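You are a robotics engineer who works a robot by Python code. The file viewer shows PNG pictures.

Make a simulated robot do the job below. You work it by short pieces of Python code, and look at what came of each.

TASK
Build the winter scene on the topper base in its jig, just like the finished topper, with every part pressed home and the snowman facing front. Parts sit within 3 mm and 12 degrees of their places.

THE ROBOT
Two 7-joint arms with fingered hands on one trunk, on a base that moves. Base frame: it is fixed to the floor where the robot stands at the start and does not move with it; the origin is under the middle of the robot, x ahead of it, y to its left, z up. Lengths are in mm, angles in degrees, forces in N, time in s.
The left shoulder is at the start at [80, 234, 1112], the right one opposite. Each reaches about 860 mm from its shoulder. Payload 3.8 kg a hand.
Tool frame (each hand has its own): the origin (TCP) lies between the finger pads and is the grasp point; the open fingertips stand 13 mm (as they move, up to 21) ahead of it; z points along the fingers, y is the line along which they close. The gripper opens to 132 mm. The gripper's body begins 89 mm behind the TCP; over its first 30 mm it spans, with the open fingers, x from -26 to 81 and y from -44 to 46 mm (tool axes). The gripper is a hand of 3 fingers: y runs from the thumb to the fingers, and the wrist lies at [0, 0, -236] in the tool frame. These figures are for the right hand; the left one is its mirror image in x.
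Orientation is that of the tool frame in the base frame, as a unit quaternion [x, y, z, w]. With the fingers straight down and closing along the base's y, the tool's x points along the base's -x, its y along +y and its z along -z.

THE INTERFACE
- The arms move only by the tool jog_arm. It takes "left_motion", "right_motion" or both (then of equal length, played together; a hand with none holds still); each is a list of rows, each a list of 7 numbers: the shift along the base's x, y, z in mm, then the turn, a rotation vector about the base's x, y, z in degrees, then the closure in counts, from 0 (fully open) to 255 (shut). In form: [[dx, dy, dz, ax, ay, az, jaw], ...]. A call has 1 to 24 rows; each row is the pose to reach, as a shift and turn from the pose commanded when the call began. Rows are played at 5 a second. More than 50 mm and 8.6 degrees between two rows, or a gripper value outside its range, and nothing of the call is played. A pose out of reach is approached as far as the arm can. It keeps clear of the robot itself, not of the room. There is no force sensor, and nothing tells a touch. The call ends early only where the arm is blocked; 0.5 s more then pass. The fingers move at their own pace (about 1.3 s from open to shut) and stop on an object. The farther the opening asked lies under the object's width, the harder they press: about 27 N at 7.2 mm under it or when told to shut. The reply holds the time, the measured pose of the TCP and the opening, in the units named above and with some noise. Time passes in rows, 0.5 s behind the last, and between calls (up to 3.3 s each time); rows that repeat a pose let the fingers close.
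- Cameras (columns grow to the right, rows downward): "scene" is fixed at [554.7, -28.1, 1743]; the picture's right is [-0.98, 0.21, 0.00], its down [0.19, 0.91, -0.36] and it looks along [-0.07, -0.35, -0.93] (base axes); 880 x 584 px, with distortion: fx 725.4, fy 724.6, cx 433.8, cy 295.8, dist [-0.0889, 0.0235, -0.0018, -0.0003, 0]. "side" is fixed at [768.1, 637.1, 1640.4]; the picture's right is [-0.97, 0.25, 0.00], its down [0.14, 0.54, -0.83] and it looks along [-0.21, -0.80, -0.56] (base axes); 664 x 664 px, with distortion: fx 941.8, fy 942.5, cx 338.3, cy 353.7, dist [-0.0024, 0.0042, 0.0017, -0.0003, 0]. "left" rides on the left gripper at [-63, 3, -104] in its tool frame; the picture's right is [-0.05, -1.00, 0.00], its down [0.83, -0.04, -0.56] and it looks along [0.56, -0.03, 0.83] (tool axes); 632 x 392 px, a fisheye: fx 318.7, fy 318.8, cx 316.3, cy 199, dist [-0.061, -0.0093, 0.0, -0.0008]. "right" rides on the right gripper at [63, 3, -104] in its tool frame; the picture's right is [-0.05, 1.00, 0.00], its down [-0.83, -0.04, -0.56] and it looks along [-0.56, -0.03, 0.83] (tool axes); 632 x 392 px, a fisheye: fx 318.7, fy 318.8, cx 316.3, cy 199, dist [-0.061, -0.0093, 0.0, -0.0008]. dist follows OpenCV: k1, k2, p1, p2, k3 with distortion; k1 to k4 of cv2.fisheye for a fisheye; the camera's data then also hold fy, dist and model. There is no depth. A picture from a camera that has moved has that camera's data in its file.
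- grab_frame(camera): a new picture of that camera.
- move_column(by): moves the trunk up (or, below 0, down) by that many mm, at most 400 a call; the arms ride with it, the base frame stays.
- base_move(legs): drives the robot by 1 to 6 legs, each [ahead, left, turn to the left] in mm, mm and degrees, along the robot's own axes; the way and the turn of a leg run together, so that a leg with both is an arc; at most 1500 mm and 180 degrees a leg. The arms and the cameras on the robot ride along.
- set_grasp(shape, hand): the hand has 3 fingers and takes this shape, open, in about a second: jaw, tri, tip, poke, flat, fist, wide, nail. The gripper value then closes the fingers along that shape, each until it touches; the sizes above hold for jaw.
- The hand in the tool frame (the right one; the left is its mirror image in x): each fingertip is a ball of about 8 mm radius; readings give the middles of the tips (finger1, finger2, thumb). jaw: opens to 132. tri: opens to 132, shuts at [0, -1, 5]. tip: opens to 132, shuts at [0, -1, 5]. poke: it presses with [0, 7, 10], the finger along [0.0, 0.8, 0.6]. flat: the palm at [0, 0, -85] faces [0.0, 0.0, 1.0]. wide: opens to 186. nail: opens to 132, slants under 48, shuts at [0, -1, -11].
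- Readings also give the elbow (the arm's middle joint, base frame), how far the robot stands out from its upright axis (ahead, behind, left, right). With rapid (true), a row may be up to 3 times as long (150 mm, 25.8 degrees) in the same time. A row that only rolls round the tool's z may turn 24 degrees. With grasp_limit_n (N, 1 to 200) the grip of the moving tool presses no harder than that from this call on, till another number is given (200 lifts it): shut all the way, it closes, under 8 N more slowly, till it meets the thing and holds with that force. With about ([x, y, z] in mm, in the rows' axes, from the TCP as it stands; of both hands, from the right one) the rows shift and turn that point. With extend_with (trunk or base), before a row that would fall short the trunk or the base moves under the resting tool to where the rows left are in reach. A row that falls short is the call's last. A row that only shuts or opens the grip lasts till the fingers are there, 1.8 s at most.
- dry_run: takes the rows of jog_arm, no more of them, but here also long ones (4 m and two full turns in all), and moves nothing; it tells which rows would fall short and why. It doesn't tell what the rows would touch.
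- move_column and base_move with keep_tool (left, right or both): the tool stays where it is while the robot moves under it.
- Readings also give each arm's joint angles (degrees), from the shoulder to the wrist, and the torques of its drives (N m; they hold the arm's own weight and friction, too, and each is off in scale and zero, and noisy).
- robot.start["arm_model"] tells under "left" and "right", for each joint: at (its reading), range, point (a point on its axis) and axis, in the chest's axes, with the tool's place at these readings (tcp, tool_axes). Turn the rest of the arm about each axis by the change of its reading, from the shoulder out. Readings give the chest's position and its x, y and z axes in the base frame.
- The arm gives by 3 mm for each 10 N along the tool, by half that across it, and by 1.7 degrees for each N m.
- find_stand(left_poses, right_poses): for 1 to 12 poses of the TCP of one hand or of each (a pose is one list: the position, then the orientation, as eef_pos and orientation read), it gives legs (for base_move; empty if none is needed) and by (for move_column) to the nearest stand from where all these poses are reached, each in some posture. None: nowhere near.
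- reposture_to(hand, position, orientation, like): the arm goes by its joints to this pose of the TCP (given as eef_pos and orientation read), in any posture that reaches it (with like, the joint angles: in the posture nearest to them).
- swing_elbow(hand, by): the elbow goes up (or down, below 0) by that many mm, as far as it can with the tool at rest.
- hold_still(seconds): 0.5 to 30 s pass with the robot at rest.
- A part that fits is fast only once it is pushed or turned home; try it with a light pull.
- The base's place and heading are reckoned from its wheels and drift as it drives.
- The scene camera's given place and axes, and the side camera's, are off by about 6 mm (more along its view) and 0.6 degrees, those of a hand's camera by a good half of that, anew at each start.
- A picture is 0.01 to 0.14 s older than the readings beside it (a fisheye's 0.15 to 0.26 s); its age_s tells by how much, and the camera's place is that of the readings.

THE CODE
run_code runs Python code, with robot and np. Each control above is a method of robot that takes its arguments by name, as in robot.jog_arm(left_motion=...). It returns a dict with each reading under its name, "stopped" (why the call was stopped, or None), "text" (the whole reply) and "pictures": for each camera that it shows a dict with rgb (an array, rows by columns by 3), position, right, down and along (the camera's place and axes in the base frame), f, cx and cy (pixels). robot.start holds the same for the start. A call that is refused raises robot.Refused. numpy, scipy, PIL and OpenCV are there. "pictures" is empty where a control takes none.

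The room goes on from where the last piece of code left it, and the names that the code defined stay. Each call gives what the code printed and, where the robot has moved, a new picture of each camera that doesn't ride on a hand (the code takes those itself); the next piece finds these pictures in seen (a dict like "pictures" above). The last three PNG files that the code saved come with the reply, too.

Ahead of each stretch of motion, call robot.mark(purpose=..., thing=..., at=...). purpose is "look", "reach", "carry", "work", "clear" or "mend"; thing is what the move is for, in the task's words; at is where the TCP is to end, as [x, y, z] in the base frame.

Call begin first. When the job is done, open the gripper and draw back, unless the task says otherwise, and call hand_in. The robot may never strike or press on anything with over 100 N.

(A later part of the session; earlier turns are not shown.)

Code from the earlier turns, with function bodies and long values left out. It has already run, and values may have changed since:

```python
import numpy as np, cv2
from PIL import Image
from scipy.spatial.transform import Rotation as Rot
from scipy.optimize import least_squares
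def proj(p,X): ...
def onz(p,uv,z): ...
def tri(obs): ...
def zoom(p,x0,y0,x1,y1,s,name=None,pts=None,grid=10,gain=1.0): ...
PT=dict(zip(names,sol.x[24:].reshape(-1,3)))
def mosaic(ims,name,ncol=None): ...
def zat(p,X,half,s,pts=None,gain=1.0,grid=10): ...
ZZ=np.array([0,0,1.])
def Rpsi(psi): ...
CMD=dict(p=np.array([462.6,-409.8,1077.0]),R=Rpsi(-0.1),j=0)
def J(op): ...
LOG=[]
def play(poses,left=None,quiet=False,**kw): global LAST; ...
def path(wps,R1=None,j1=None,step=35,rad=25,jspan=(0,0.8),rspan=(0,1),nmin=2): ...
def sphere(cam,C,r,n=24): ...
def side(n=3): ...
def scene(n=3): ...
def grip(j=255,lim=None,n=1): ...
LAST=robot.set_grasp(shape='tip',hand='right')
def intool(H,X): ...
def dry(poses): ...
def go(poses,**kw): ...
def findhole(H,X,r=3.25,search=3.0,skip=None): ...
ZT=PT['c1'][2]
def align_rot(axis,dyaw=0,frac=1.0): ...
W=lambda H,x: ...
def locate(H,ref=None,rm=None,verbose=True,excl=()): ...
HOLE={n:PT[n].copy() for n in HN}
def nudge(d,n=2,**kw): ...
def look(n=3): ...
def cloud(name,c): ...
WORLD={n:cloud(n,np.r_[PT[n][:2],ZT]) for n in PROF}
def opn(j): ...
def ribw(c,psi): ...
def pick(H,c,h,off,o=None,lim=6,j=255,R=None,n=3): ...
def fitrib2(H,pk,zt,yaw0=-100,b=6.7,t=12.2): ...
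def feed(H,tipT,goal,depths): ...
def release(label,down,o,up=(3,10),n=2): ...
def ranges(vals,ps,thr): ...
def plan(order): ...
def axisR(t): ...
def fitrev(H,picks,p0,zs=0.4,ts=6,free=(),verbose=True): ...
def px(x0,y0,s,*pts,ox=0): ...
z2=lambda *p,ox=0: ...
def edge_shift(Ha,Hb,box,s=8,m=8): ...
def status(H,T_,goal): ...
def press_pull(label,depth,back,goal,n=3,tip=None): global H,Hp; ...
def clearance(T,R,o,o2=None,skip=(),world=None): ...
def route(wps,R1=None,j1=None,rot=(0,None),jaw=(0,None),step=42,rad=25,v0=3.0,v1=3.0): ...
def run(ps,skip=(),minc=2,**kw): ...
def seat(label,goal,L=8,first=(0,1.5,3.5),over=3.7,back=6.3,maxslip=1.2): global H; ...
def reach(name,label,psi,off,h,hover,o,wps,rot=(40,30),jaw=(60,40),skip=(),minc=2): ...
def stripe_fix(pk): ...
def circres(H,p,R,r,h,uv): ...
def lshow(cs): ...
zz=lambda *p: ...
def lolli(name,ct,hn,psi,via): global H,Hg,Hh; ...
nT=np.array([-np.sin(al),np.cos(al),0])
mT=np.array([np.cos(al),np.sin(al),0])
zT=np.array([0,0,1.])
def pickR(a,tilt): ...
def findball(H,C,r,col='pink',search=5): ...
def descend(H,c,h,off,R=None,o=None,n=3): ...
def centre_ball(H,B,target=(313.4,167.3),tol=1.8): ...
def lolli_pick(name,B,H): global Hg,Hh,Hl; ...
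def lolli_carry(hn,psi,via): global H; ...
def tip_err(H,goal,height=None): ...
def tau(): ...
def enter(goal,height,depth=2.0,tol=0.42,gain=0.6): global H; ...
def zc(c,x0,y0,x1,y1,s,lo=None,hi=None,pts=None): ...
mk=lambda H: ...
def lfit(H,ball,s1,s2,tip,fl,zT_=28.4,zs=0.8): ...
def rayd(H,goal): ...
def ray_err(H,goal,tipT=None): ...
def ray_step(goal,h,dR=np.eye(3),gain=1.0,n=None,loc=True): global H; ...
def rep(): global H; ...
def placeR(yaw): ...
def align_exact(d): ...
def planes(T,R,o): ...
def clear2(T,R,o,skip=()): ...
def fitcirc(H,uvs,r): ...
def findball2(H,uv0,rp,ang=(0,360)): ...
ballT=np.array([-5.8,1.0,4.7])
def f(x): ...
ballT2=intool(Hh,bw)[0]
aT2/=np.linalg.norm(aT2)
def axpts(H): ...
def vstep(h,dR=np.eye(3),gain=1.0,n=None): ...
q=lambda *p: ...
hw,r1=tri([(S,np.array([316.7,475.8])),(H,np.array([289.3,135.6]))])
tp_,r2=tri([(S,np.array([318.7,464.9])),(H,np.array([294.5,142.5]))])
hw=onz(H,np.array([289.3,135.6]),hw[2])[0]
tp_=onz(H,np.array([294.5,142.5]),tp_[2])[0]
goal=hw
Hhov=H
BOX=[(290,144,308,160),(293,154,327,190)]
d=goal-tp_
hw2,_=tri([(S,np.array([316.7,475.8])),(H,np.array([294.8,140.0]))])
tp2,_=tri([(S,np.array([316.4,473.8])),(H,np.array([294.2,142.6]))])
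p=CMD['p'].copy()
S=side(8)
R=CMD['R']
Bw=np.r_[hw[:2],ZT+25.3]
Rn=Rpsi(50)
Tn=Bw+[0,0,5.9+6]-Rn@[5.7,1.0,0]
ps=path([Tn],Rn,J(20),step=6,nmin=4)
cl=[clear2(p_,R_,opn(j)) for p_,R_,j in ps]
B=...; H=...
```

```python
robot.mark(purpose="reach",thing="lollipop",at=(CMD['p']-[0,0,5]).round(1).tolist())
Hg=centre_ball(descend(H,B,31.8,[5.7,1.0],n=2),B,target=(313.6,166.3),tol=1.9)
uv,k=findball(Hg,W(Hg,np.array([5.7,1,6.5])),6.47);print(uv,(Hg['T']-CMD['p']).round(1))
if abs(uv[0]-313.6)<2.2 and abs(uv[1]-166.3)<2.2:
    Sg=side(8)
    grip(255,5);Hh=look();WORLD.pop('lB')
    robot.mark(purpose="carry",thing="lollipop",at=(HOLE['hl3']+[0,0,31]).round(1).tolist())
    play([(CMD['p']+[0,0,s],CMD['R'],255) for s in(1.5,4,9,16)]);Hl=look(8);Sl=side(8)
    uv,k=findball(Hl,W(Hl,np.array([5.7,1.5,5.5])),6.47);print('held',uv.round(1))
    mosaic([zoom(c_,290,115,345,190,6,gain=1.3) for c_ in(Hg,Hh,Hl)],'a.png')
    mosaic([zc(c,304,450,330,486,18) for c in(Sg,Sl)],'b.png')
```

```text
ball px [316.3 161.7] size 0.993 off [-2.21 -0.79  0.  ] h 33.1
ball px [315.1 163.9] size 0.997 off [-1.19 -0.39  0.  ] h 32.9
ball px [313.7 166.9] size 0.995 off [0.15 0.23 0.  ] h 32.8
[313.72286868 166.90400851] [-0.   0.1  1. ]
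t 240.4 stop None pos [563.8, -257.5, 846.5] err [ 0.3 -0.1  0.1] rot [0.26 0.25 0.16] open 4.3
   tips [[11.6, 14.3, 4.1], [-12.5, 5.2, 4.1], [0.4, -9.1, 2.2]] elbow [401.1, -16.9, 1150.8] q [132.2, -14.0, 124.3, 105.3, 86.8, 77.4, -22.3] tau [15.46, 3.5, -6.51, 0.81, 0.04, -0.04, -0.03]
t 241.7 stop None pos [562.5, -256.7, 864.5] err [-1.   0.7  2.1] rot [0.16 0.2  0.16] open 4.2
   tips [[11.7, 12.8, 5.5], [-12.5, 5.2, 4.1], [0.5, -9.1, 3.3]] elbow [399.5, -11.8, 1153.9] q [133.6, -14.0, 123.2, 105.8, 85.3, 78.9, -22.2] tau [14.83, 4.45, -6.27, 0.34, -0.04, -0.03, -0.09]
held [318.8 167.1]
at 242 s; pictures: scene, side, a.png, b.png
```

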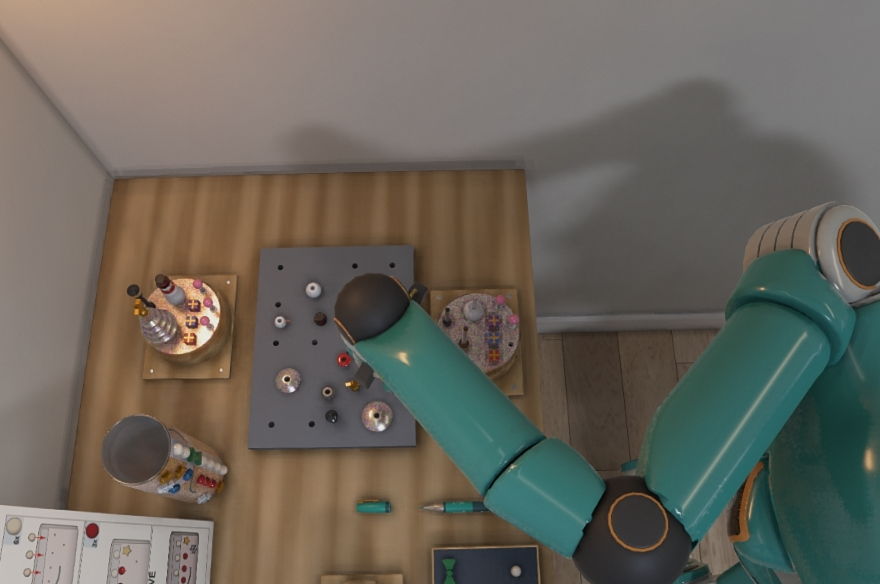

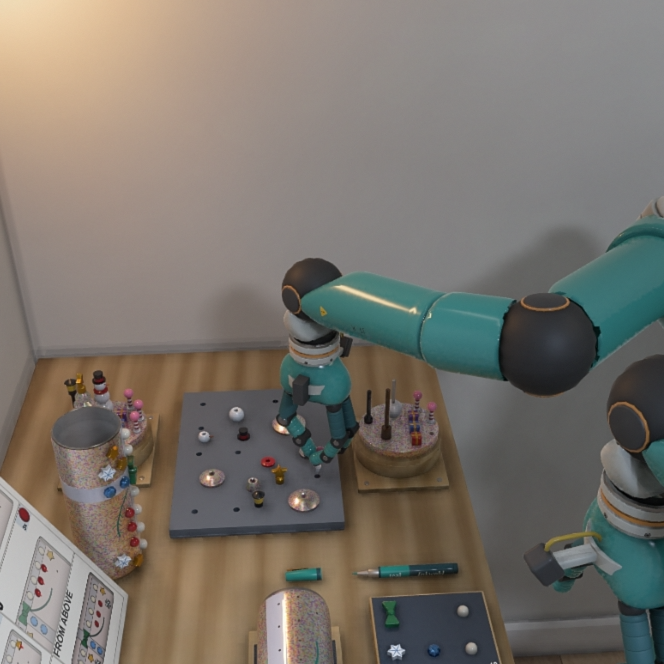

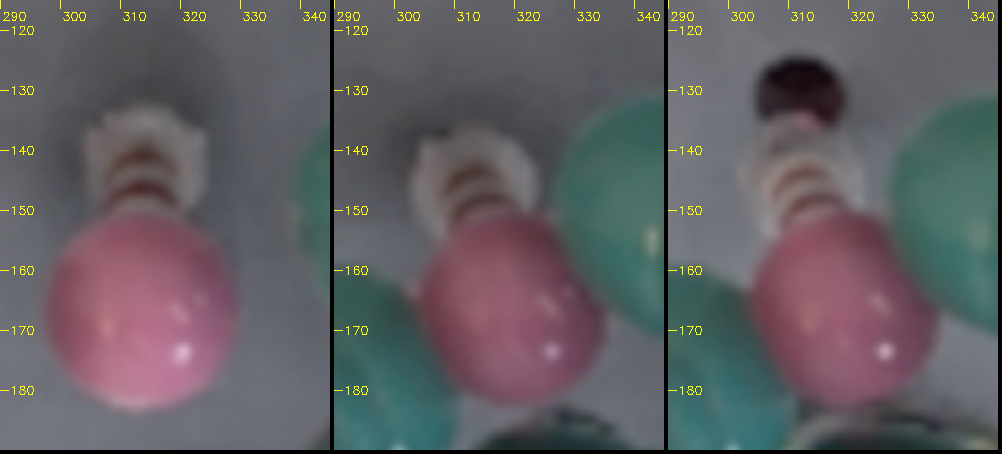

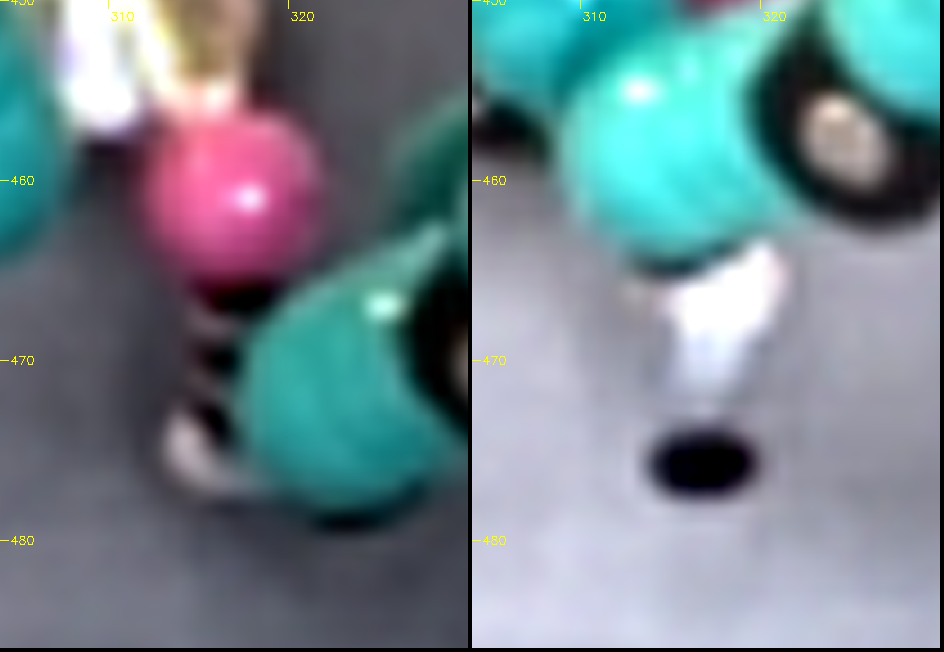

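```python
Image.fromarray(zc(Hl,296,118,340,192,12,hi=170)).save('a.png')
hw,r1=tri([(Sl,np.array([316.7,475.8])),(Hl,np.array([311.7,131.0]))])
fw,r2=tri([(Sl,np.array([317.3,465.5])),(Hl,np.array([312.3,144.5]))])
tw,r3=tri([(Sl,np.array([317.0,471.0])),(Hl,np.array([310.3,139.3]))])
print(hw,r1,fw,r2,tw,r3,intool(Hl,np.array([fw,tw])),(Hl['T']-CMD['p']).round(1),(Hh['T']-Hh['cmd']['p']).round(1))
```

```text
[ 561.10370982 -260.71803788  815.07299274] [array([-0., -0.]), array([ 0.1, -0. ])] [ 560.37242946 -260.39648053  833.02818059] [array([-0.2, -0. ]), array([ 0.5, -0.2])] [ 561.43945632 -260.19632156  824.12014762] [array([-0.6, -0.1]), array([ 1.5, -0.6])] [[ 3.6653885  -0.16273285 30.69374138]
 [ 2.82153561 -0.87368739 39.59958874]] [-0.8 -0.1  1.3] [ 0.2 -0.4  0.6]
at 242 s; pictures: a.png
```

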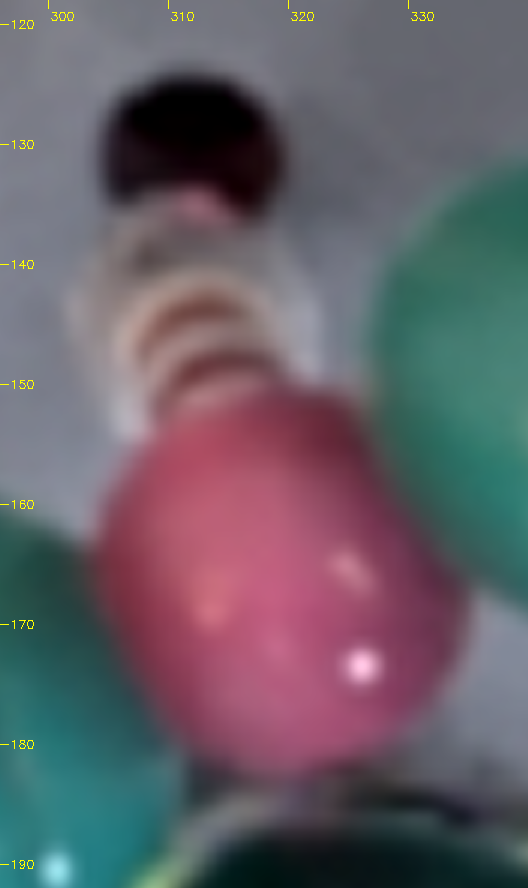

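```python
q=lambda *p:px(296,118,12,*p)
p,Rl=lfit(Hl,q((100,520),(125,465),(250,392),(310,390),(472,620),(455,680),(410,735),(340,768),(270,775),(200,755)),q((200,308)),q((225,370)),q((125,203),(160,188),(200,187),(230,200)),q((66,310),(80,370),(75,270),(320,340),(322,390),(300,280)),zT_=31.0,zs=0.2)
pegT=intool(Hl,p-Rl[:,2]*9.8)[0];botT=intool(Hl,p)[0];BOX=[(305,139,321,154),(302,149,337,185)]
R1=align_rot(Rl[:,2])@CMD['R'];T1=HOLE['hl3']+[0,0,11]-R1@pegT
print(clear2(T1-[0,0,21],R1,5),clear2(T1-[0,0,21],R1,14),clear2(T1,R1,5))
ps=route([np.r_[CMD['p'][:2],895],np.array([490,-205,916.]),T1+[12,22,20],T1+[0,0,10],T1],R1,rot=(15,50),v0=4)
print(min(clear2(p_,R_,4) for p_,R_,j in ps),dry(ps))
Pw=np.vstack([v for k,v in WORLD.items()]);print([round(np.linalg.norm(Pw-(p_+R_@pegT),axis=1).min(),1) for p_,R_,j in ps])
```

```text
base [ 561.01 -259.93  832.68] axis [-0.143  0.029  0.989] res 4.7 
ball in tool [[4.68 2.94 6.02]] tip [[ 2.21 -1.63 40.73]] [[310.3 139. ]]
(3.9, 'blue') (3.2, 'blue') (13.1, 'trunk')
(9.7, 'trunk') every row is in reach
[np.float64(31.6), np.float64(37.5), np.float64(48.9), np.float64(61.3), np.float64(65.1), np.float64(48.5), np.float64(25.1), np.float64(18.1), np.float64(19.0), np.float64(17.6), np.float64(17.0)]
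at 242 s; pictures: scene, side, a.png
```

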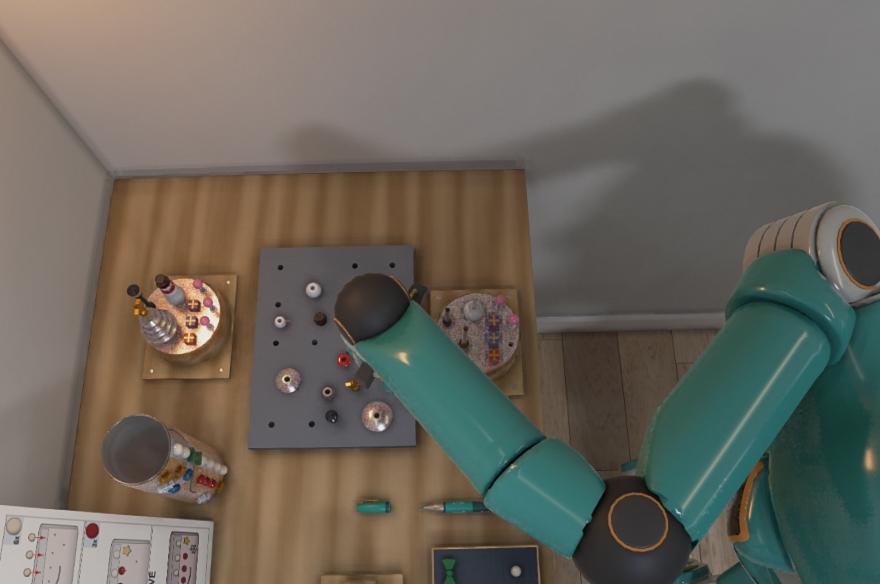

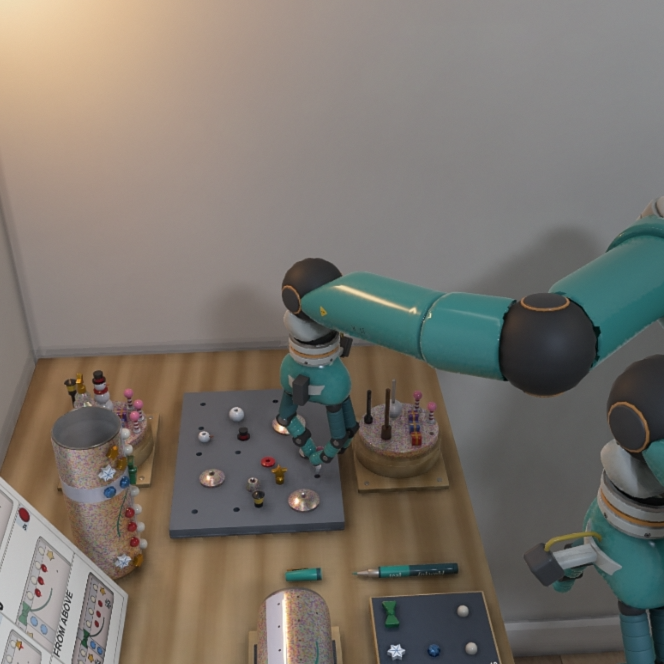

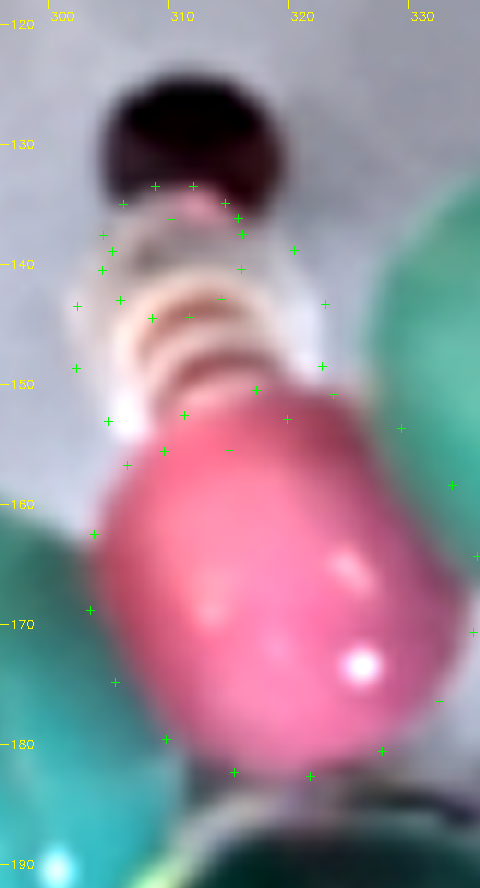

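```python
best=None
for dy in(-30,-20,-10,0,10,20,40,55,70):
    R_=align_rot(Rl[:,2],dy)@CMD['R'];T_=HOLE['hl3']+[0,0,11]-R_@pegT
    c=min(clear2(T_-[0,0,22],R_,5),clear2(T_-[0,0,21],R_,12));print(dy,c,clear2(T_,R_,5))
    if dy<=20 and (best is None or c[0]>best[0]+0.3): best=(c[0],dy)
R1=align_rot(Rl[:,2],best[1])@CMD['R'];T1=HOLE['hl3']+[0,0,11]-R1@pegT
ps=route([np.r_[CMD['p'][:2],895],np.array([490,-205,916.]),T1+[12,22,20],T1+[0,0,10],T1],R1,rot=(15,50),v0=4)
c=min(clear2(p_,R_,4) for p_,R_,j in ps);print(best,c)
if c[0]>4:
    go(ps);H=locate(look(10));S=side(10);print([edge_shift(Hl,H,b) for b in BOX])
    goal=(findhole(H,HOLE['hl3'])[0]+HOLE['hl3'])/2;print(goal,W(H,pegT)-goal,proj(S,np.array([goal,W(H,pegT),W(H,botT)])))
    mosaic([zc(H,296,112,340,188,10,hi=200),zc(S,418,410,444,440,22)],'a.png')
```

```text
-30 (1.4, 'sball') (12.4, 'lC')
-20 (-2.7, 'sball') (14.4, 'lC')
-10 (0.7, 'sball') (16.2, 'lC')
0 (2.9, 'blue') (13.1, 'trunk')
10 (1.1, 'trunk') (5.3, 'trunk')
20 (-6.8, 'trunk') (0.3, 'trunk')
40 (0.8, 'trunk') (5.4, 'trunk')
55 (0.0, 'lC') (12.2, 'lC')
70 (-2.1, 'lC') (12.1, 'lC')
(2.9, 0) (9.7, 'trunk')
t 244.2 stop None pos [407.7, -268.5, 900.5] err [-0.1  0.4  1.1] rot [ 0.32  0.08 -0.08] open 0.0
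   tips [[11.6, 4.5, 4.2], [-11.3, 3.3, 5.3], [-0.1, -3.3, 3.0]] elbow [375.9, 10.2, 1186.9] q [141.5, -17.5, 123.0, 132.2, 75.8, 82.0, -41.1] tau [13.32, 2.71, -5.27, 0.89, -0.06, -0.07, -0.02]
locate [ 0.77 -0.29  1.44 -0.03 -0.01  1.  ] px 15333 ncc 0.85
[(-7.875, 8.0, 0.28), (-2.0, -8.0, 0.19)]
[ 402.01716086 -270.50013399  848.06102784] [-0.17213719 -0.33610286 13.10823273] [[430.56946228 432.22383537]
 [431.1629793  424.35466316]
 [431.59310208 418.53907351]]
at 244 s; pictures: scene, side, a.png
```

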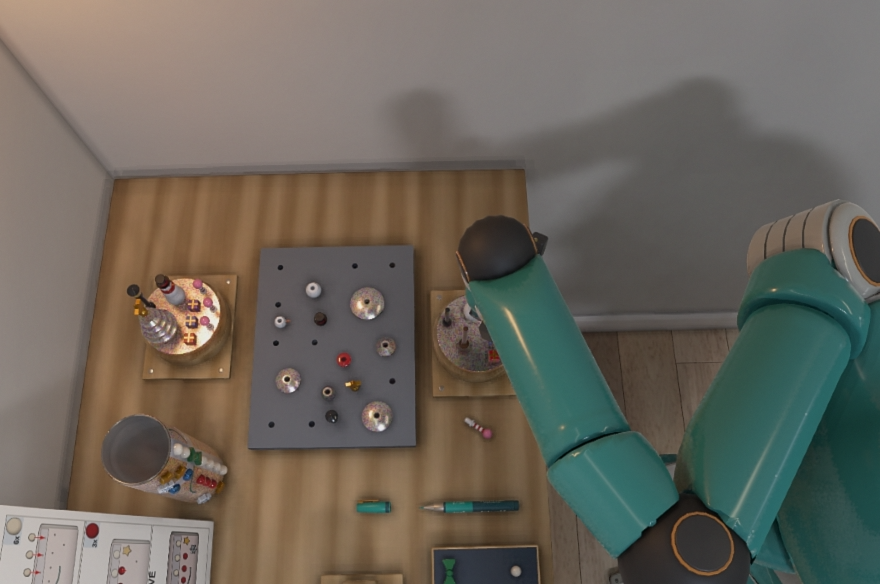

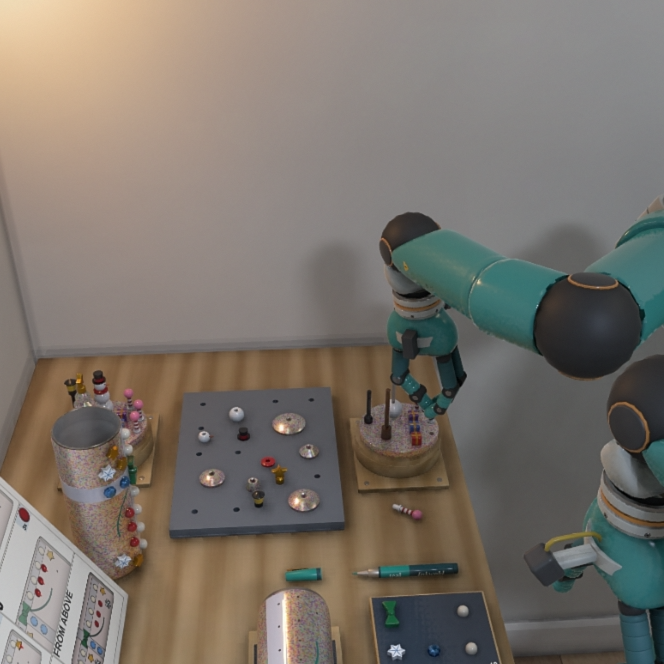

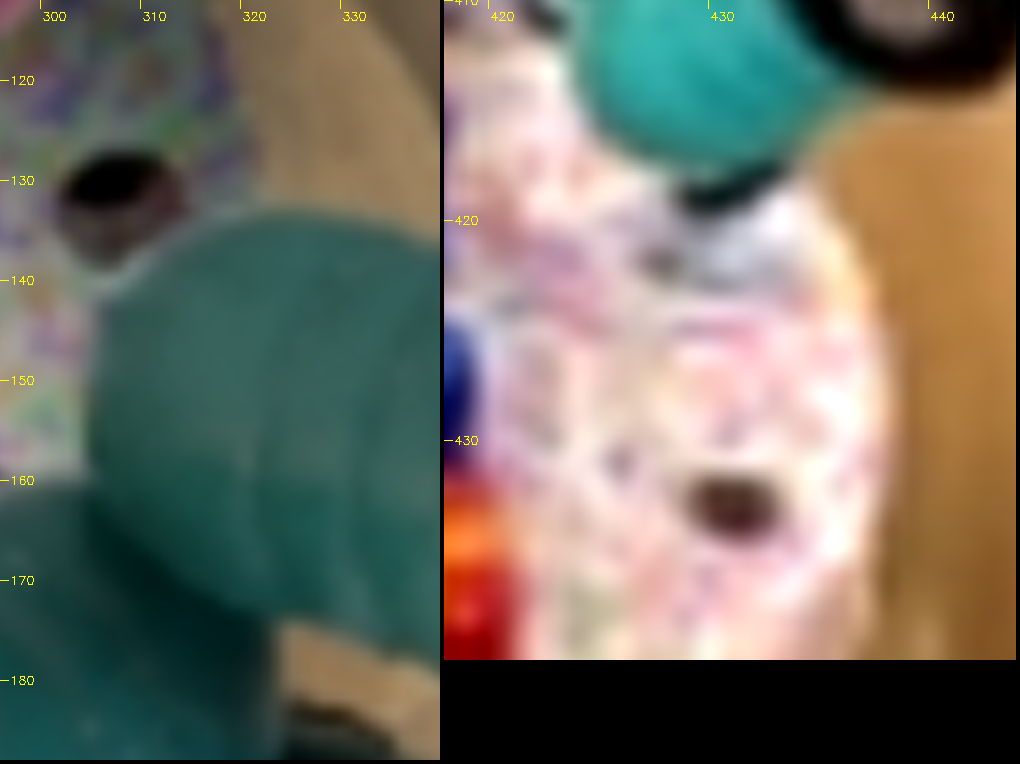

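```python
pp=[(LOG[-2][0]['p'],LOG[-2][0]['R'],255)]+ps
for (p0_,R0_,_),(p1_,R1_,_) in zip(pp[:-1],pp[1:]):
    print(p1_.round(0),min(clear2(p0_+(p1_-p0_)*f,R1_,4) for f in np.linspace(0,1,12)))
D=scene();S=side(8)
mosaic([zoom(D,455,405,505,450,12),zoom(S,382,492,432,532,12)],'a.png')
zoom(H,0,0,632,392,1.6,'b.png',gain=1.3,grid=50)
```

```text
[ 563. -257.  869.] (27.4, 'star')
[ 563. -257.  883.] (32.1, 'star')
[ 553. -250.  897.] (42.7, 'star')
[ 532. -235.  904.] (53.0, 'trunk')
[ 506. -217.  911.] (52.9, 'trunk')
[ 472. -216.  917.] (40.5, 'trunk')
[ 444. -232.  918.] (17.3, 'trunk')
[ 424. -247.  918.] (9.1, 'trunk')
[ 412. -261.  913.] (9.2, 'trunk')
[ 408. -269.  905.] (12.9, 'trunk')
[ 408. -269.  899.] (13.1, 'trunk')
at 244 s; pictures: a.png, b.png
```

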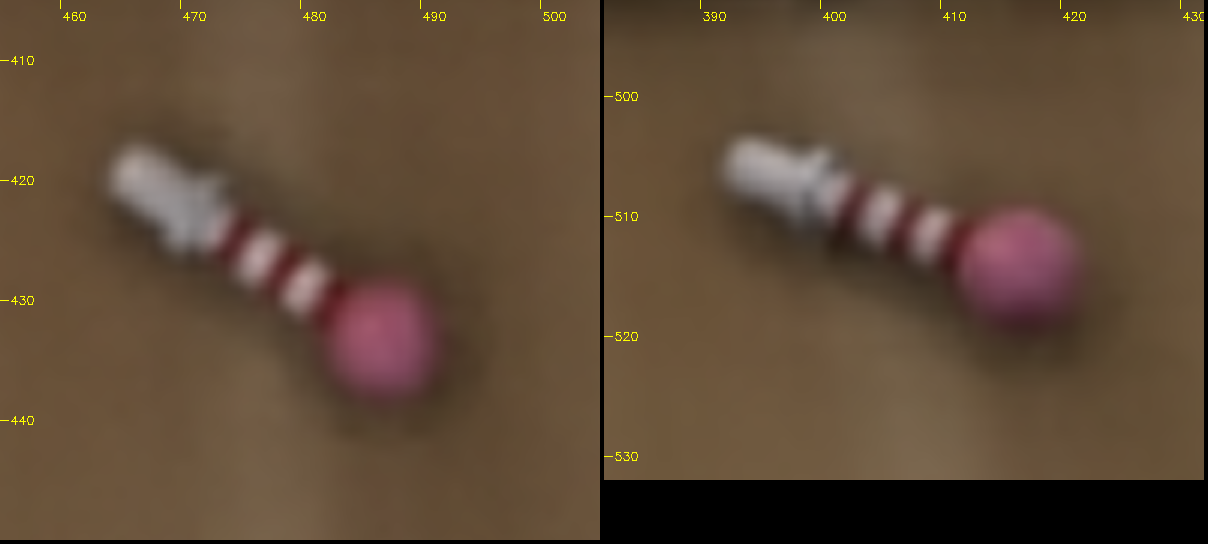

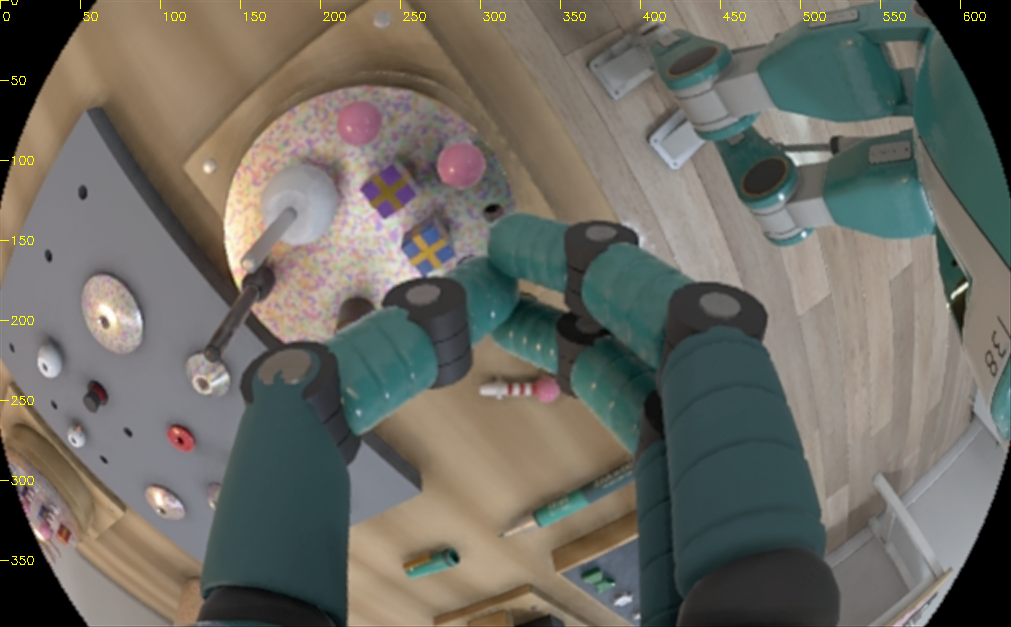

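```python
Bl,r1=tri([(D,np.array([486.8,433.2])),(S,np.array([416.4,514.0]))]);Fl,r2=tri([(D,np.array([470.9,422.7])),(S,np.array([399.2,507.7]))])
print(Bl,r1,Fl,r2,np.linalg.norm(Fl-Bl))
Bl=(onz(D,np.array([486.8,433.2]),809.1)[0]+onz(S,np.array([416.4,514.0]),809.1)[0])/2;Fl=(onz(D,np.array([470.9,422.7]),807.6)[0]+onz(S,np.array([399.2,507.7]),807.6)[0])/2
a=(Fl-Bl)/np.linalg.norm(Fl-Bl);print(Bl,a,np.degrees(np.arctan2(a[1],a[0])),onz(H,np.array([341.5,243.5]),809.1))
for tl in(45,38,52):
    R0,aT=pickR(a,tl);Tp=Bl+[0,0,2.5]-R0@ballT
    print(tl,(-R0[:,2]).round(2),robot.dry_run(right_motion=[[*map(float,p_-CMD['p']),*map(float,np.degrees(Rot.from_matrix(R_@CMD['R'].T).as_rotvec())),230] for p_,R_ in[(CMD['p']+[0,0,50],CMD['R']),(Tp+[0,0,100],R0),(Tp,R0)]])['text'][:600],clear2(Tp,R0,14))
def leanR(az,aT_):
    """tool pose with the lollipop axis aT_ straight down and the wrist toward azimuth az"""
    zt=np.array([0,0,1.]);h=-(zt-aT_*(zt@aT_));h/=np.linalg.norm(h)
    A=np.array([aT_,h,np.cross(aT_,h)]).T;w=np.array([np.cos(np.radians(az)),np.sin(np.radians(az)),0]);d=np.array([0,0,-1.])
    return np.array([d,w,np.cross(d,w)]).T@A.T
for az in range(30,260,15):
    R1=leanR(az,aT2);T1=HOLE['hl3']+[0,0,25.3+4]-R1@ballT2
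    print(az,clear2(T1,R1,4),clear2(T1,R1,14),dry([(CMD['p']+[0,0,50],CMD['R'],255),(T1+[0,0,50],R1,255),(T1,R1,255)])[:170])
```

```text
[ 453.91786969 -168.96944776  806.34618997] [array([0., 0.]), array([-0., -0.])] [ 470.8706758  -186.94395879  804.6258673 ] [array([0., 0.]), array([-0., -0.])] 24.76772480055645
[ 454.57598614 -167.41345294  809.1       ] [ 0.68841008 -0.72275789 -0.06093108] -46.39430355207175 [[ 451.23162731 -171.61795125  809.1       ]]
45 [-0.46  0.48  0.75] right hand would fall short: row 2, 3 (row 2: joint 1, 2, 3 at its end (1 is at the shoulder); short by 82.0 mm and 78.0 degrees; another posture of the arm reaches the last pose; with extend_with the robot looks for a place from which the rows are in reach)
right fingertips at the last pose, as now bent (base frame): [[466.0, -174.0, 824.0], [448.0, -169.0, 809.0], [460.0, -164.0, 815.0]] (52.7, 'red')
38 [-0.39  0.41  0.82] right hand would fall short: row 2, 3 (row 2: joint 1, 2, 3 at its end (1 is at the shoulder); short by 77.0 mm and 73.0 degrees; another posture of the arm reaches the last pose; with extend_with the robot looks for a place from which the rows are in reach)
right fingertips at the last pose, as now bent (base frame): [[467.0, -175.0, 823.0], [448.0, -169.0, 810.0], [460.0, -164.0, 815.0]] (48.1, 'red')
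52 [-0.52  0.54  0.66] right hand would fall short: row 2, 3 (row 2: joint 1, 2, 3 at its end (1 is at the shoulder); short by 85.0 mm and 84.0 degrees; the last pose is in reach with the trunk moved by -50.0 mm; with extend_with the robot looks for a place from which the rows are in reach)
right fingertips at the last pose, as now bent (base frame): [[465.0, -173.0, 826.0], [448.0, -170.0, 809.0], [460.0, -163.0, 815.0]] (56.6, 'red')
30 (-9.0, 'trunk') (-7.5, 'trunk') right hand would fall short: row 2 (row 2: joint 2, 3 at its end (1 is at the shoulder); short by 12.0 mm and 91.0 degrees; another posture of the arm reaches the last po
45 (-2.4, 'trunk') (-4.4, 'red') right hand would fall short: row 2, 3 (row 2: joint 1, 2, 3 at its end (1 is at the shoulder); short by 14.0 mm and 92.0 degrees; another posture of the arm reaches the l
60 (-0.8, 'red') (-3.5, 'red') right hand would fall short: row 2, 3 (row 2: joint 1, 2 at its end (1 is at the shoulder); short by 14.0 mm and 90.0 degrees; another posture of the arm reaches the last
75 (1.4, 'red') (-1.6, 'red') right hand would fall short: row 2, 3 (row 2: joint 1, 2, 4 at its end (1 is at the shoulder); short by 14.0 mm and 81.0 degrees; another posture of the arm reaches the l
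90 (6.5, 'red') (4.4, 'red') right hand would fall short: row 2, 3 (row 2: joint 2, 4 at its end (1 is at the shoulder); short by 16.0 mm and 77.0 degrees; another posture of the arm reaches the last
105 (9.5, 'lC') (8.6, 'lC') right hand would fall short: row 2, 3 (row 2: joint 2, 4 at its end (1 is at the shoulder); short by 18.0 mm and 74.0 degrees; another posture of the arm reaches the last
120 (6.5, 'lC') (4.6, 'lC') right hand would fall short: row 2, 3 (row 2: joint 2, 4 at its end (1 is at the shoulder); short by 19.0 mm and 70.0 degrees; the last pose is in reach with the trunk mo
135 (3.5, 'lC') (0.6, 'lC') right hand would fall short: row 2, 3 (row 2: joint 1, 4 at its end (1 is at the shoulder); short by 19.0 mm and 60.0 degrees; the last pose is in reach with the trunk mo
150 (0.8, 'lC') (-2.8, 'lC') right hand would fall short: row 2, 3 (row 2: joint 1, 4 at its end (1 is at the shoulder); short by 20.0 mm and 52.0 degrees; the last pose is in reach with the trunk mo
165 (-1.2, 'lC') (-4.4, 'lC') right hand would fall short: row 2, 3 (row 2: joint 4 at its end (1 is at the shoulder); short by 19.0 mm and 46.0 degrees; the last pose is in reach with the trunk moved
180 (-2.4, 'lC') (-4.0, 'lC') right hand would fall short: row 2, 3 (row 2: joint 4 at its end (1 is at the shoulder); short by 18.0 mm and 39.0 degrees; the last pose is in reach with the trunk moved
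195 (-1.7, 'lC') (-1.4, 'lC') right hand would fall short: row 2, 3 (row 2: joint 4 at its end (1 is at the shoulder); short by 18.0 mm and 36.0 degrees; the last pose is in reach with the trunk moved
210 (0.2, 'lC') (1.9, 'lC') right hand would fall short: row 2, 3 (row 2: joint 1, 4 at its end (1 is at the shoulder); short by 17.0 mm and 33.0 degrees; the last pose is in reach with the trunk mo
225 (2.1, 'lC') (6.0, 'lC') right hand would fall short: row 2, 3 (row 2: joint 1, 4 at its end (1 is at the shoulder); short by 13.0 mm and 28.0 degrees; another posture of the arm reaches the last
240 (-0.6, 'lC') (1.9, 'lC') every row is in reach
255 (-4.6, 'lC') (-2.6, 'lC') every row is in reach
at 244 s; pictures: scene, side
```

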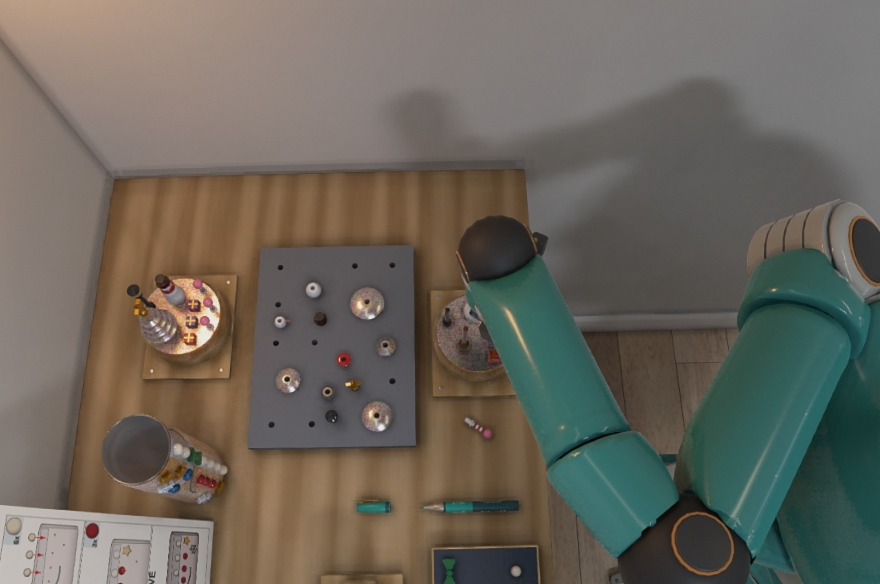

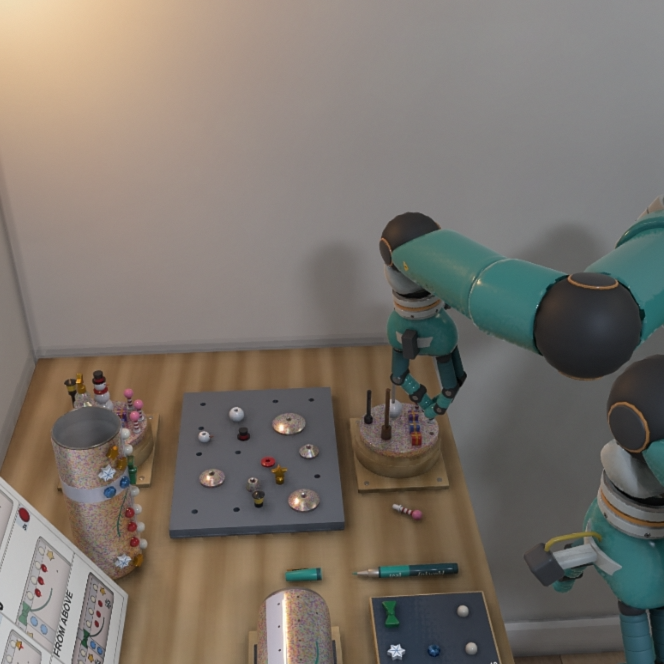

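```python
Bl,_=tri([(D,np.array([486.8,433.2])),(S,np.array([416.4,514.0])),(H,np.array([341.5,243.5]))]);print(Bl,_)
R0,aT=pickR(a,45);Tp=Bl+[0,0,5.5]-R0@ballT
def dr(seq):
    t=robot.dry_run(right_motion=[[*map(float,p_-CMD['p']),*map(float,np.degrees(Rot.from_matrix(R_@CMD['R'].T).as_rotvec())),230] for p_,R_ in seq])['text'].split('\n')[0]
    return 'ok' if 'every row' in t else t[28:125]
def interp(p0,R0_,p1,R1_,n):
    rv=Rot.from_matrix(R1_@R0_.T).as_rotvec();return [(p0+(p1-p0)*f,Rot.from_rotvec(rv*f).as_matrix()@R0_) for f in np.arange(1,n+1)/n]
for sh in([0,0],[-60,0],[-120,0],[-180,0],[0,100],[-60,60],[-60,120],[-100,100],[0,160]):
    s=-np.r_[sh,0];p0=CMD['p']+[0,0,50]
    seq=[(p0,CMD['R']),(p0+s,CMD['R'])]+interp(p0+s,CMD['R'],Tp+s+[0,0,80],R0,4)+[(Tp+s,R0)]
    print(sh,round(np.degrees(Rot.from_matrix(R0@CMD['R'].T).magnitude())),dr(seq))
print(robot.find_stand(right_poses=[[*map(float,Tp),*map(float,Rot.from_matrix(R0).as_quat())]])['text'])
print(robot.start['arm_model']['right'])
```

```text
[ 453.35327641 -169.20167393  805.57653285] [array([ 0.4, -0.2]), array([0.3, 0.2]), array([-0.9,  0.5])]
[0, 0] 116  row 4, 5, 6, 7 (row 4: joint 1, 2, 3 at its end (1 is at the shoulder); short by 24.0 mm and 21.
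[-60, 0] 116  row 4, 5, 6, 7 (row 4: joint 2, 3 at its end (1 is at the shoulder); short by 12.0 mm and 11.0 d
[-120, 0] 116  row 5, 6, 7 (row 5: joint 2, 3 at its end (1 is at the shoulder); short by 27.0 mm and 25.0 degr
[-180, 0] 116  row 5, 6, 7 (row 5: joint 2, 3 at its end (1 is at the shoulder); short by 7.0 mm and 6.0 degree
[0, 100] 116  row 5, 6, 7 (row 5: joint 2, 3 at its end (1 is at the shoulder); short by 18.0 mm and 15.0 degr
[-60, 60] 116  row 5, 6, 7 (row 5: joint 2, 3 at its end (1 is at the shoulder); short by 23.0 mm and 20.0 degr
[-60, 120] 116  row 6, 7 (row 6: joint 2, 3 at its end (1 is at the shoulder); short by 29.0 mm and 26.0 degrees
[-100, 100] 116  row 6, 7 (row 6: joint 2, 3 at its end (1 is at the shoulder); short by 28.0 mm and 26.0 degrees
[0, 160] 116  row 6, 7 (row 6: joint 2, 4 at its end (1 is at the shoulder); short by 30.0 mm and 29.0 degrees
legs: [[-75.0, 75.0, 0.0]]
by: 0.0
{'at': [126.06, 10.68, 77.82, 105.16, 72.23, 115.16, -4.95], 'range': [[-66.0, 170.0], [-23.0, 147.0], [-147.0, 147.0], [2.0, 144.0], [-164.0, 164.0], [-115.0, 115.0], [-172.0, 172.0]], 'point': [[20.0, -173.9, 0.0], [36.5, -233.3, 31.0], [114.2, -206.2, 81.8], [294.4, -168.1, 215.5], [293.9, -252.6, 268.4], [244.6, -435.1, 340.7], [266.8, -435.1, 290.4]], 'axis': [[0.0, -0.9553, 0.2955], [0.5887, -0.2389, -0.7723], [0.8032, 0.2811, 0.5253], [0.5948, -0.4296, -0.6795], [-0.2435, -0.9018, 0.357], [0.9111, -0.0865, 0.403], [0.4046, 0.0002, -0.9145]], 'slides': [False, False, False, False, False, False, False], 'tcp': [340.2, -435.1, 124.5], 'tool_axes': [[-0.9145, 0.0003, -0.4046], [0.0002, 1.0, 0.0003], [0.4046, 0.0002, -0.9145]]}
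at 244 s; pictures: scene, side
```

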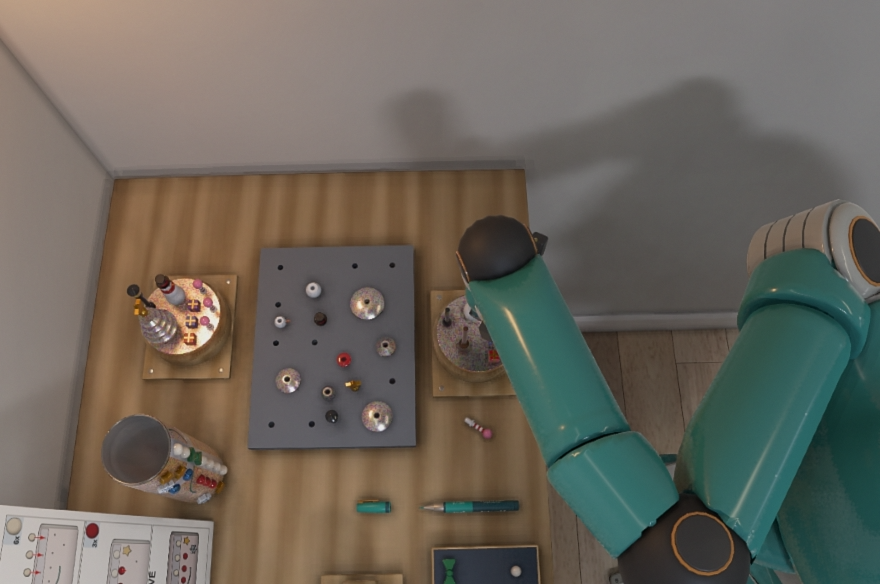

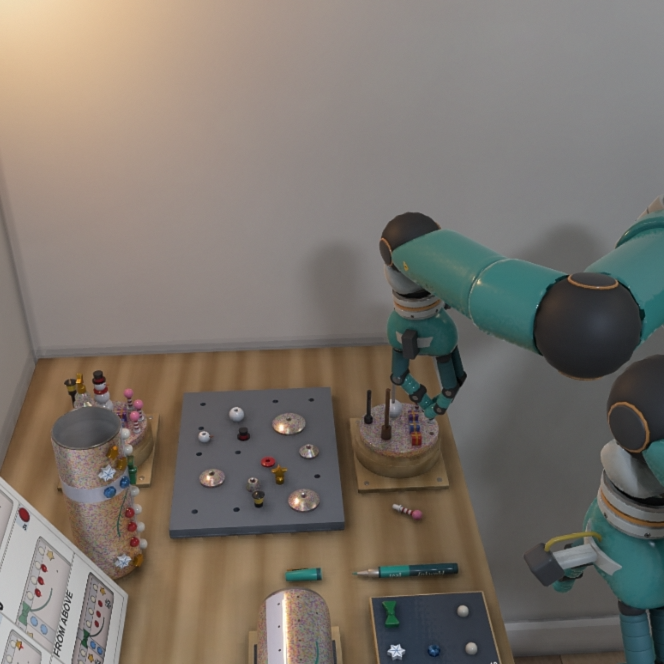

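```python
AM=robot.start['arm_model']['right'];qa=np.array(AM['at']);QR=np.array(AM['range']);AP=np.array(AM['point']);AX=np.array(AM['axis']);AX/=np.linalg.norm(AX,axis=1)[:,None]
print({k:LAST[k] for k in LAST if 'chest' in k})
CP=np.array(LAST['chest position']);CA=np.array(LAST['chest axes']).T
def fk(q,off=np.zeros(3)):
    Rm=np.eye(3);t=np.zeros(3);pts=[]
    for i in range(7):
        pts.append(Rm@AP[i]+t);Ri=Rot.from_rotvec(AX[i]*np.radians(q[i]-qa[i])).as_matrix();t=Rm@(AP[i]-Ri@AP[i])+t;Rm=Rm@Ri
    return CP+off+CA@(Rm@np.array(AM['tcp'])+t),CA@Rm@np.array(AM['tool_axes']).T,CP+off+np.array(pts)@CA.T
T_,R_,P_=fk(LAST['right_joint angles']);print(T_,LAST['right_eef_pos'],np.degrees(Rot.from_matrix(R_@CMD['R'].T).magnitude()),P_[3],LAST['right_elbow'])
rng=np.random.default_rng(0)
def ik(T,R,q0,off=np.zeros(3),m=3):
    f=lambda q:(lambda t,r,p:np.r_[t-T,200*Rot.from_matrix(r@R.T).as_rotvec(),(q-q0)*0.002])(*fk(q,off))
    s=least_squares(f,np.clip(q0,QR[:,0]+m+.1,QR[:,1]-m-.1),bounds=(QR[:,0]+m,QR[:,1]-m),max_nfev=60);return s.x,np.linalg.norm(s.fun[:6])
def sols(T,R,off=np.zeros(3),n=30):
    out=[]
    for i in range(n):
        q,e=ik(T,R,rng.uniform(QR[:,0],QR[:,1]),off)
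        if e<0.5 and all(np.abs(q-o).max()>20 for o in out): out.append(q)
    for q in sorted(out,key=lambda q:q[2]): print('  ',q.round(0),'elbow',fk(q,off)[2][3].round(0))
    return out
print('P pick');o=sols(Tp,R0)
print('P pick, base -75,75');o=sols(Tp,R0,np.array([-75,75,0.]))
```

```text
{'chest position': [98.5, 25.9, 1103.8], 'chest axes': [[0.9173, 0.0014, -0.3982], [-0.0016, 1.0, 0.0], [0.3982, 0.0006, 0.9173]]}
[ 406.73500159 -267.35719401  899.52181246] [407.7, -268.5, 900.5] 0.23548272891093244 [ 373.50864527   11.53140692 1187.01390599] [375.9, 10.2, 1186.9]
P pick
   [ 105.   47.  -99.  137. -123.  112.   46.] elbow [ 450. -316. 1096.]
   [ 105.   47.  -99.  137.   57. -112. -134.] elbow [ 450. -316. 1096.]
   [ 25. -13. -23. 135. 121. 112. -79.] elbow [ 146. -122.  785.]
   [  25.  -13.  -23.  135.  -59. -112.  101.] elbow [ 146. -122.  785.]
P pick, base -75,75
   [ 128.   55. -128.  130.   55.  -81. -141.] elbow [ 352. -260. 1211.]
   [ 128.   56. -128.  130. -125.   82.   39.] elbow [ 352. -262. 1209.]
   [  94.   65.  -88.  131. -135.  105.   20.] elbow [ 322. -337. 1087.]
   [  36.   -8.   -2.  129.  -45. -107.   95.] elbow [134. -76. 787.]
   [ 36. -20.   5. 129. 128.  97. -94.] elbow [121. -13. 804.]
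at 244 s; pictures: none, as the robot has not moved
```

```python
def pickR2(a,tilt,mir):
    t=np.radians(tilt);sx=np.array([-1,1,1.]) if mir else np.ones(3);m=mT*sx;n_=nT*sx
    aT=np.cos(t)*m+np.sin(t)*zT;A=np.array([aT,n_,np.cross(aT,n_)]).T
    for s in(1,-1):
        n=s*np.cross(ZZ,a);n/=np.linalg.norm(n);R=np.array([a,n,np.cross(a,n)]).T@A.T
        if R[2,2]<0: return R,aT,ballT*sx
def psi_of(R): return round((np.degrees(np.arctan2(R[1,0],R[0,0]))-180+180)%360-180)
p0=CMD['p']+[0,0,50]
for mir in(0,1):
  for tl in(0,10,20,25,30,35):
    R0,aT,bT=pickR2(a,tl,mir);Tp=Bl+[0,0,5]-R0@bT
    seq=[(p0,CMD['R'])]+interp(p0,CMD['R'],Tp+[0,0,80],R0,4)+[(Tp,R0)]
    print(mir,tl,psi_of(R0),dr(seq),clear2(Tp,R0,14),planes(Tp,R0,14)[1])
```

```text
0 0 161  row 6 (row 6: joint 2, 3 at its end (1 is at the shoulder); short by 40.0 mm and 0.0 degrees; an (27.0, 'red') 2.1
0 10 161  row 4, 5, 6 (row 4: joint 2, 3 at its end (1 is at the shoulder); short by 8.0 mm and 7.0 degree (29.7, 'red') 2.9
0 20 162  row 4, 5, 6 (row 4: joint 2, 3 at its end (1 is at the shoulder); short by 31.0 mm and 28.0 degr (34.8, 'red') 2.5
0 25 162  row 3, 4, 5, 6 (row 3: joint 1, 2, 3 at its end (1 is at the shoulder); short by 8.0 mm and 6.0  (38.0, 'red') 2.3
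0 30 163  row 3, 4, 5, 6 (row 3: joint 1, 2, 3 at its end (1 is at the shoulder); short by 13.0 mm and 11. (41.1, 'red') 2.1
0 35 164  row 3, 4, 5, 6 (row 3: joint 1, 2, 3 at its end (1 is at the shoulder); short by 18.0 mm and 14. (44.2, 'red') 2.0
1 0 -73  row 6 (row 6: joint 2, 3 at its end (1 is at the shoulder); short by 31.0 mm and 0.0 degrees; an (46.9, 'red') 2.1
1 10 -74  row 5, 6 (row 5: joint 2, 3 at its end (1 is at the shoulder); short by 23.0 mm and 24.0 degrees (54.1, 'red') 2.9
1 20 -74  row 4, 5, 6 (row 4: joint 1, 2, 3 at its end (1 is at the shoulder); short by 11.0 mm and 11.0 d (60.8, 'red') 2.5
1 25 -75  row 4, 5, 6 (row 4: joint 1, 2, 3, 4 at its end (1 is at the shoulder); short by 16.0 mm and 16. (63.7, 'red') 2.3
1 30 -76  row 4, 5, 6 (row 4: joint 2, 4 at its end (1 is at the shoulder); short by 28.0 mm and 32.0 degr (64.9, 'red') 2.1
1 35 -77  row 3, 4, 5, 6 (row 3: joint 2, 4 at its end (1 is at the shoulder); short by 11.0 mm and 12.0 d (66.2, 'red') 2.0
at 244 s; pictures: scene, side
```

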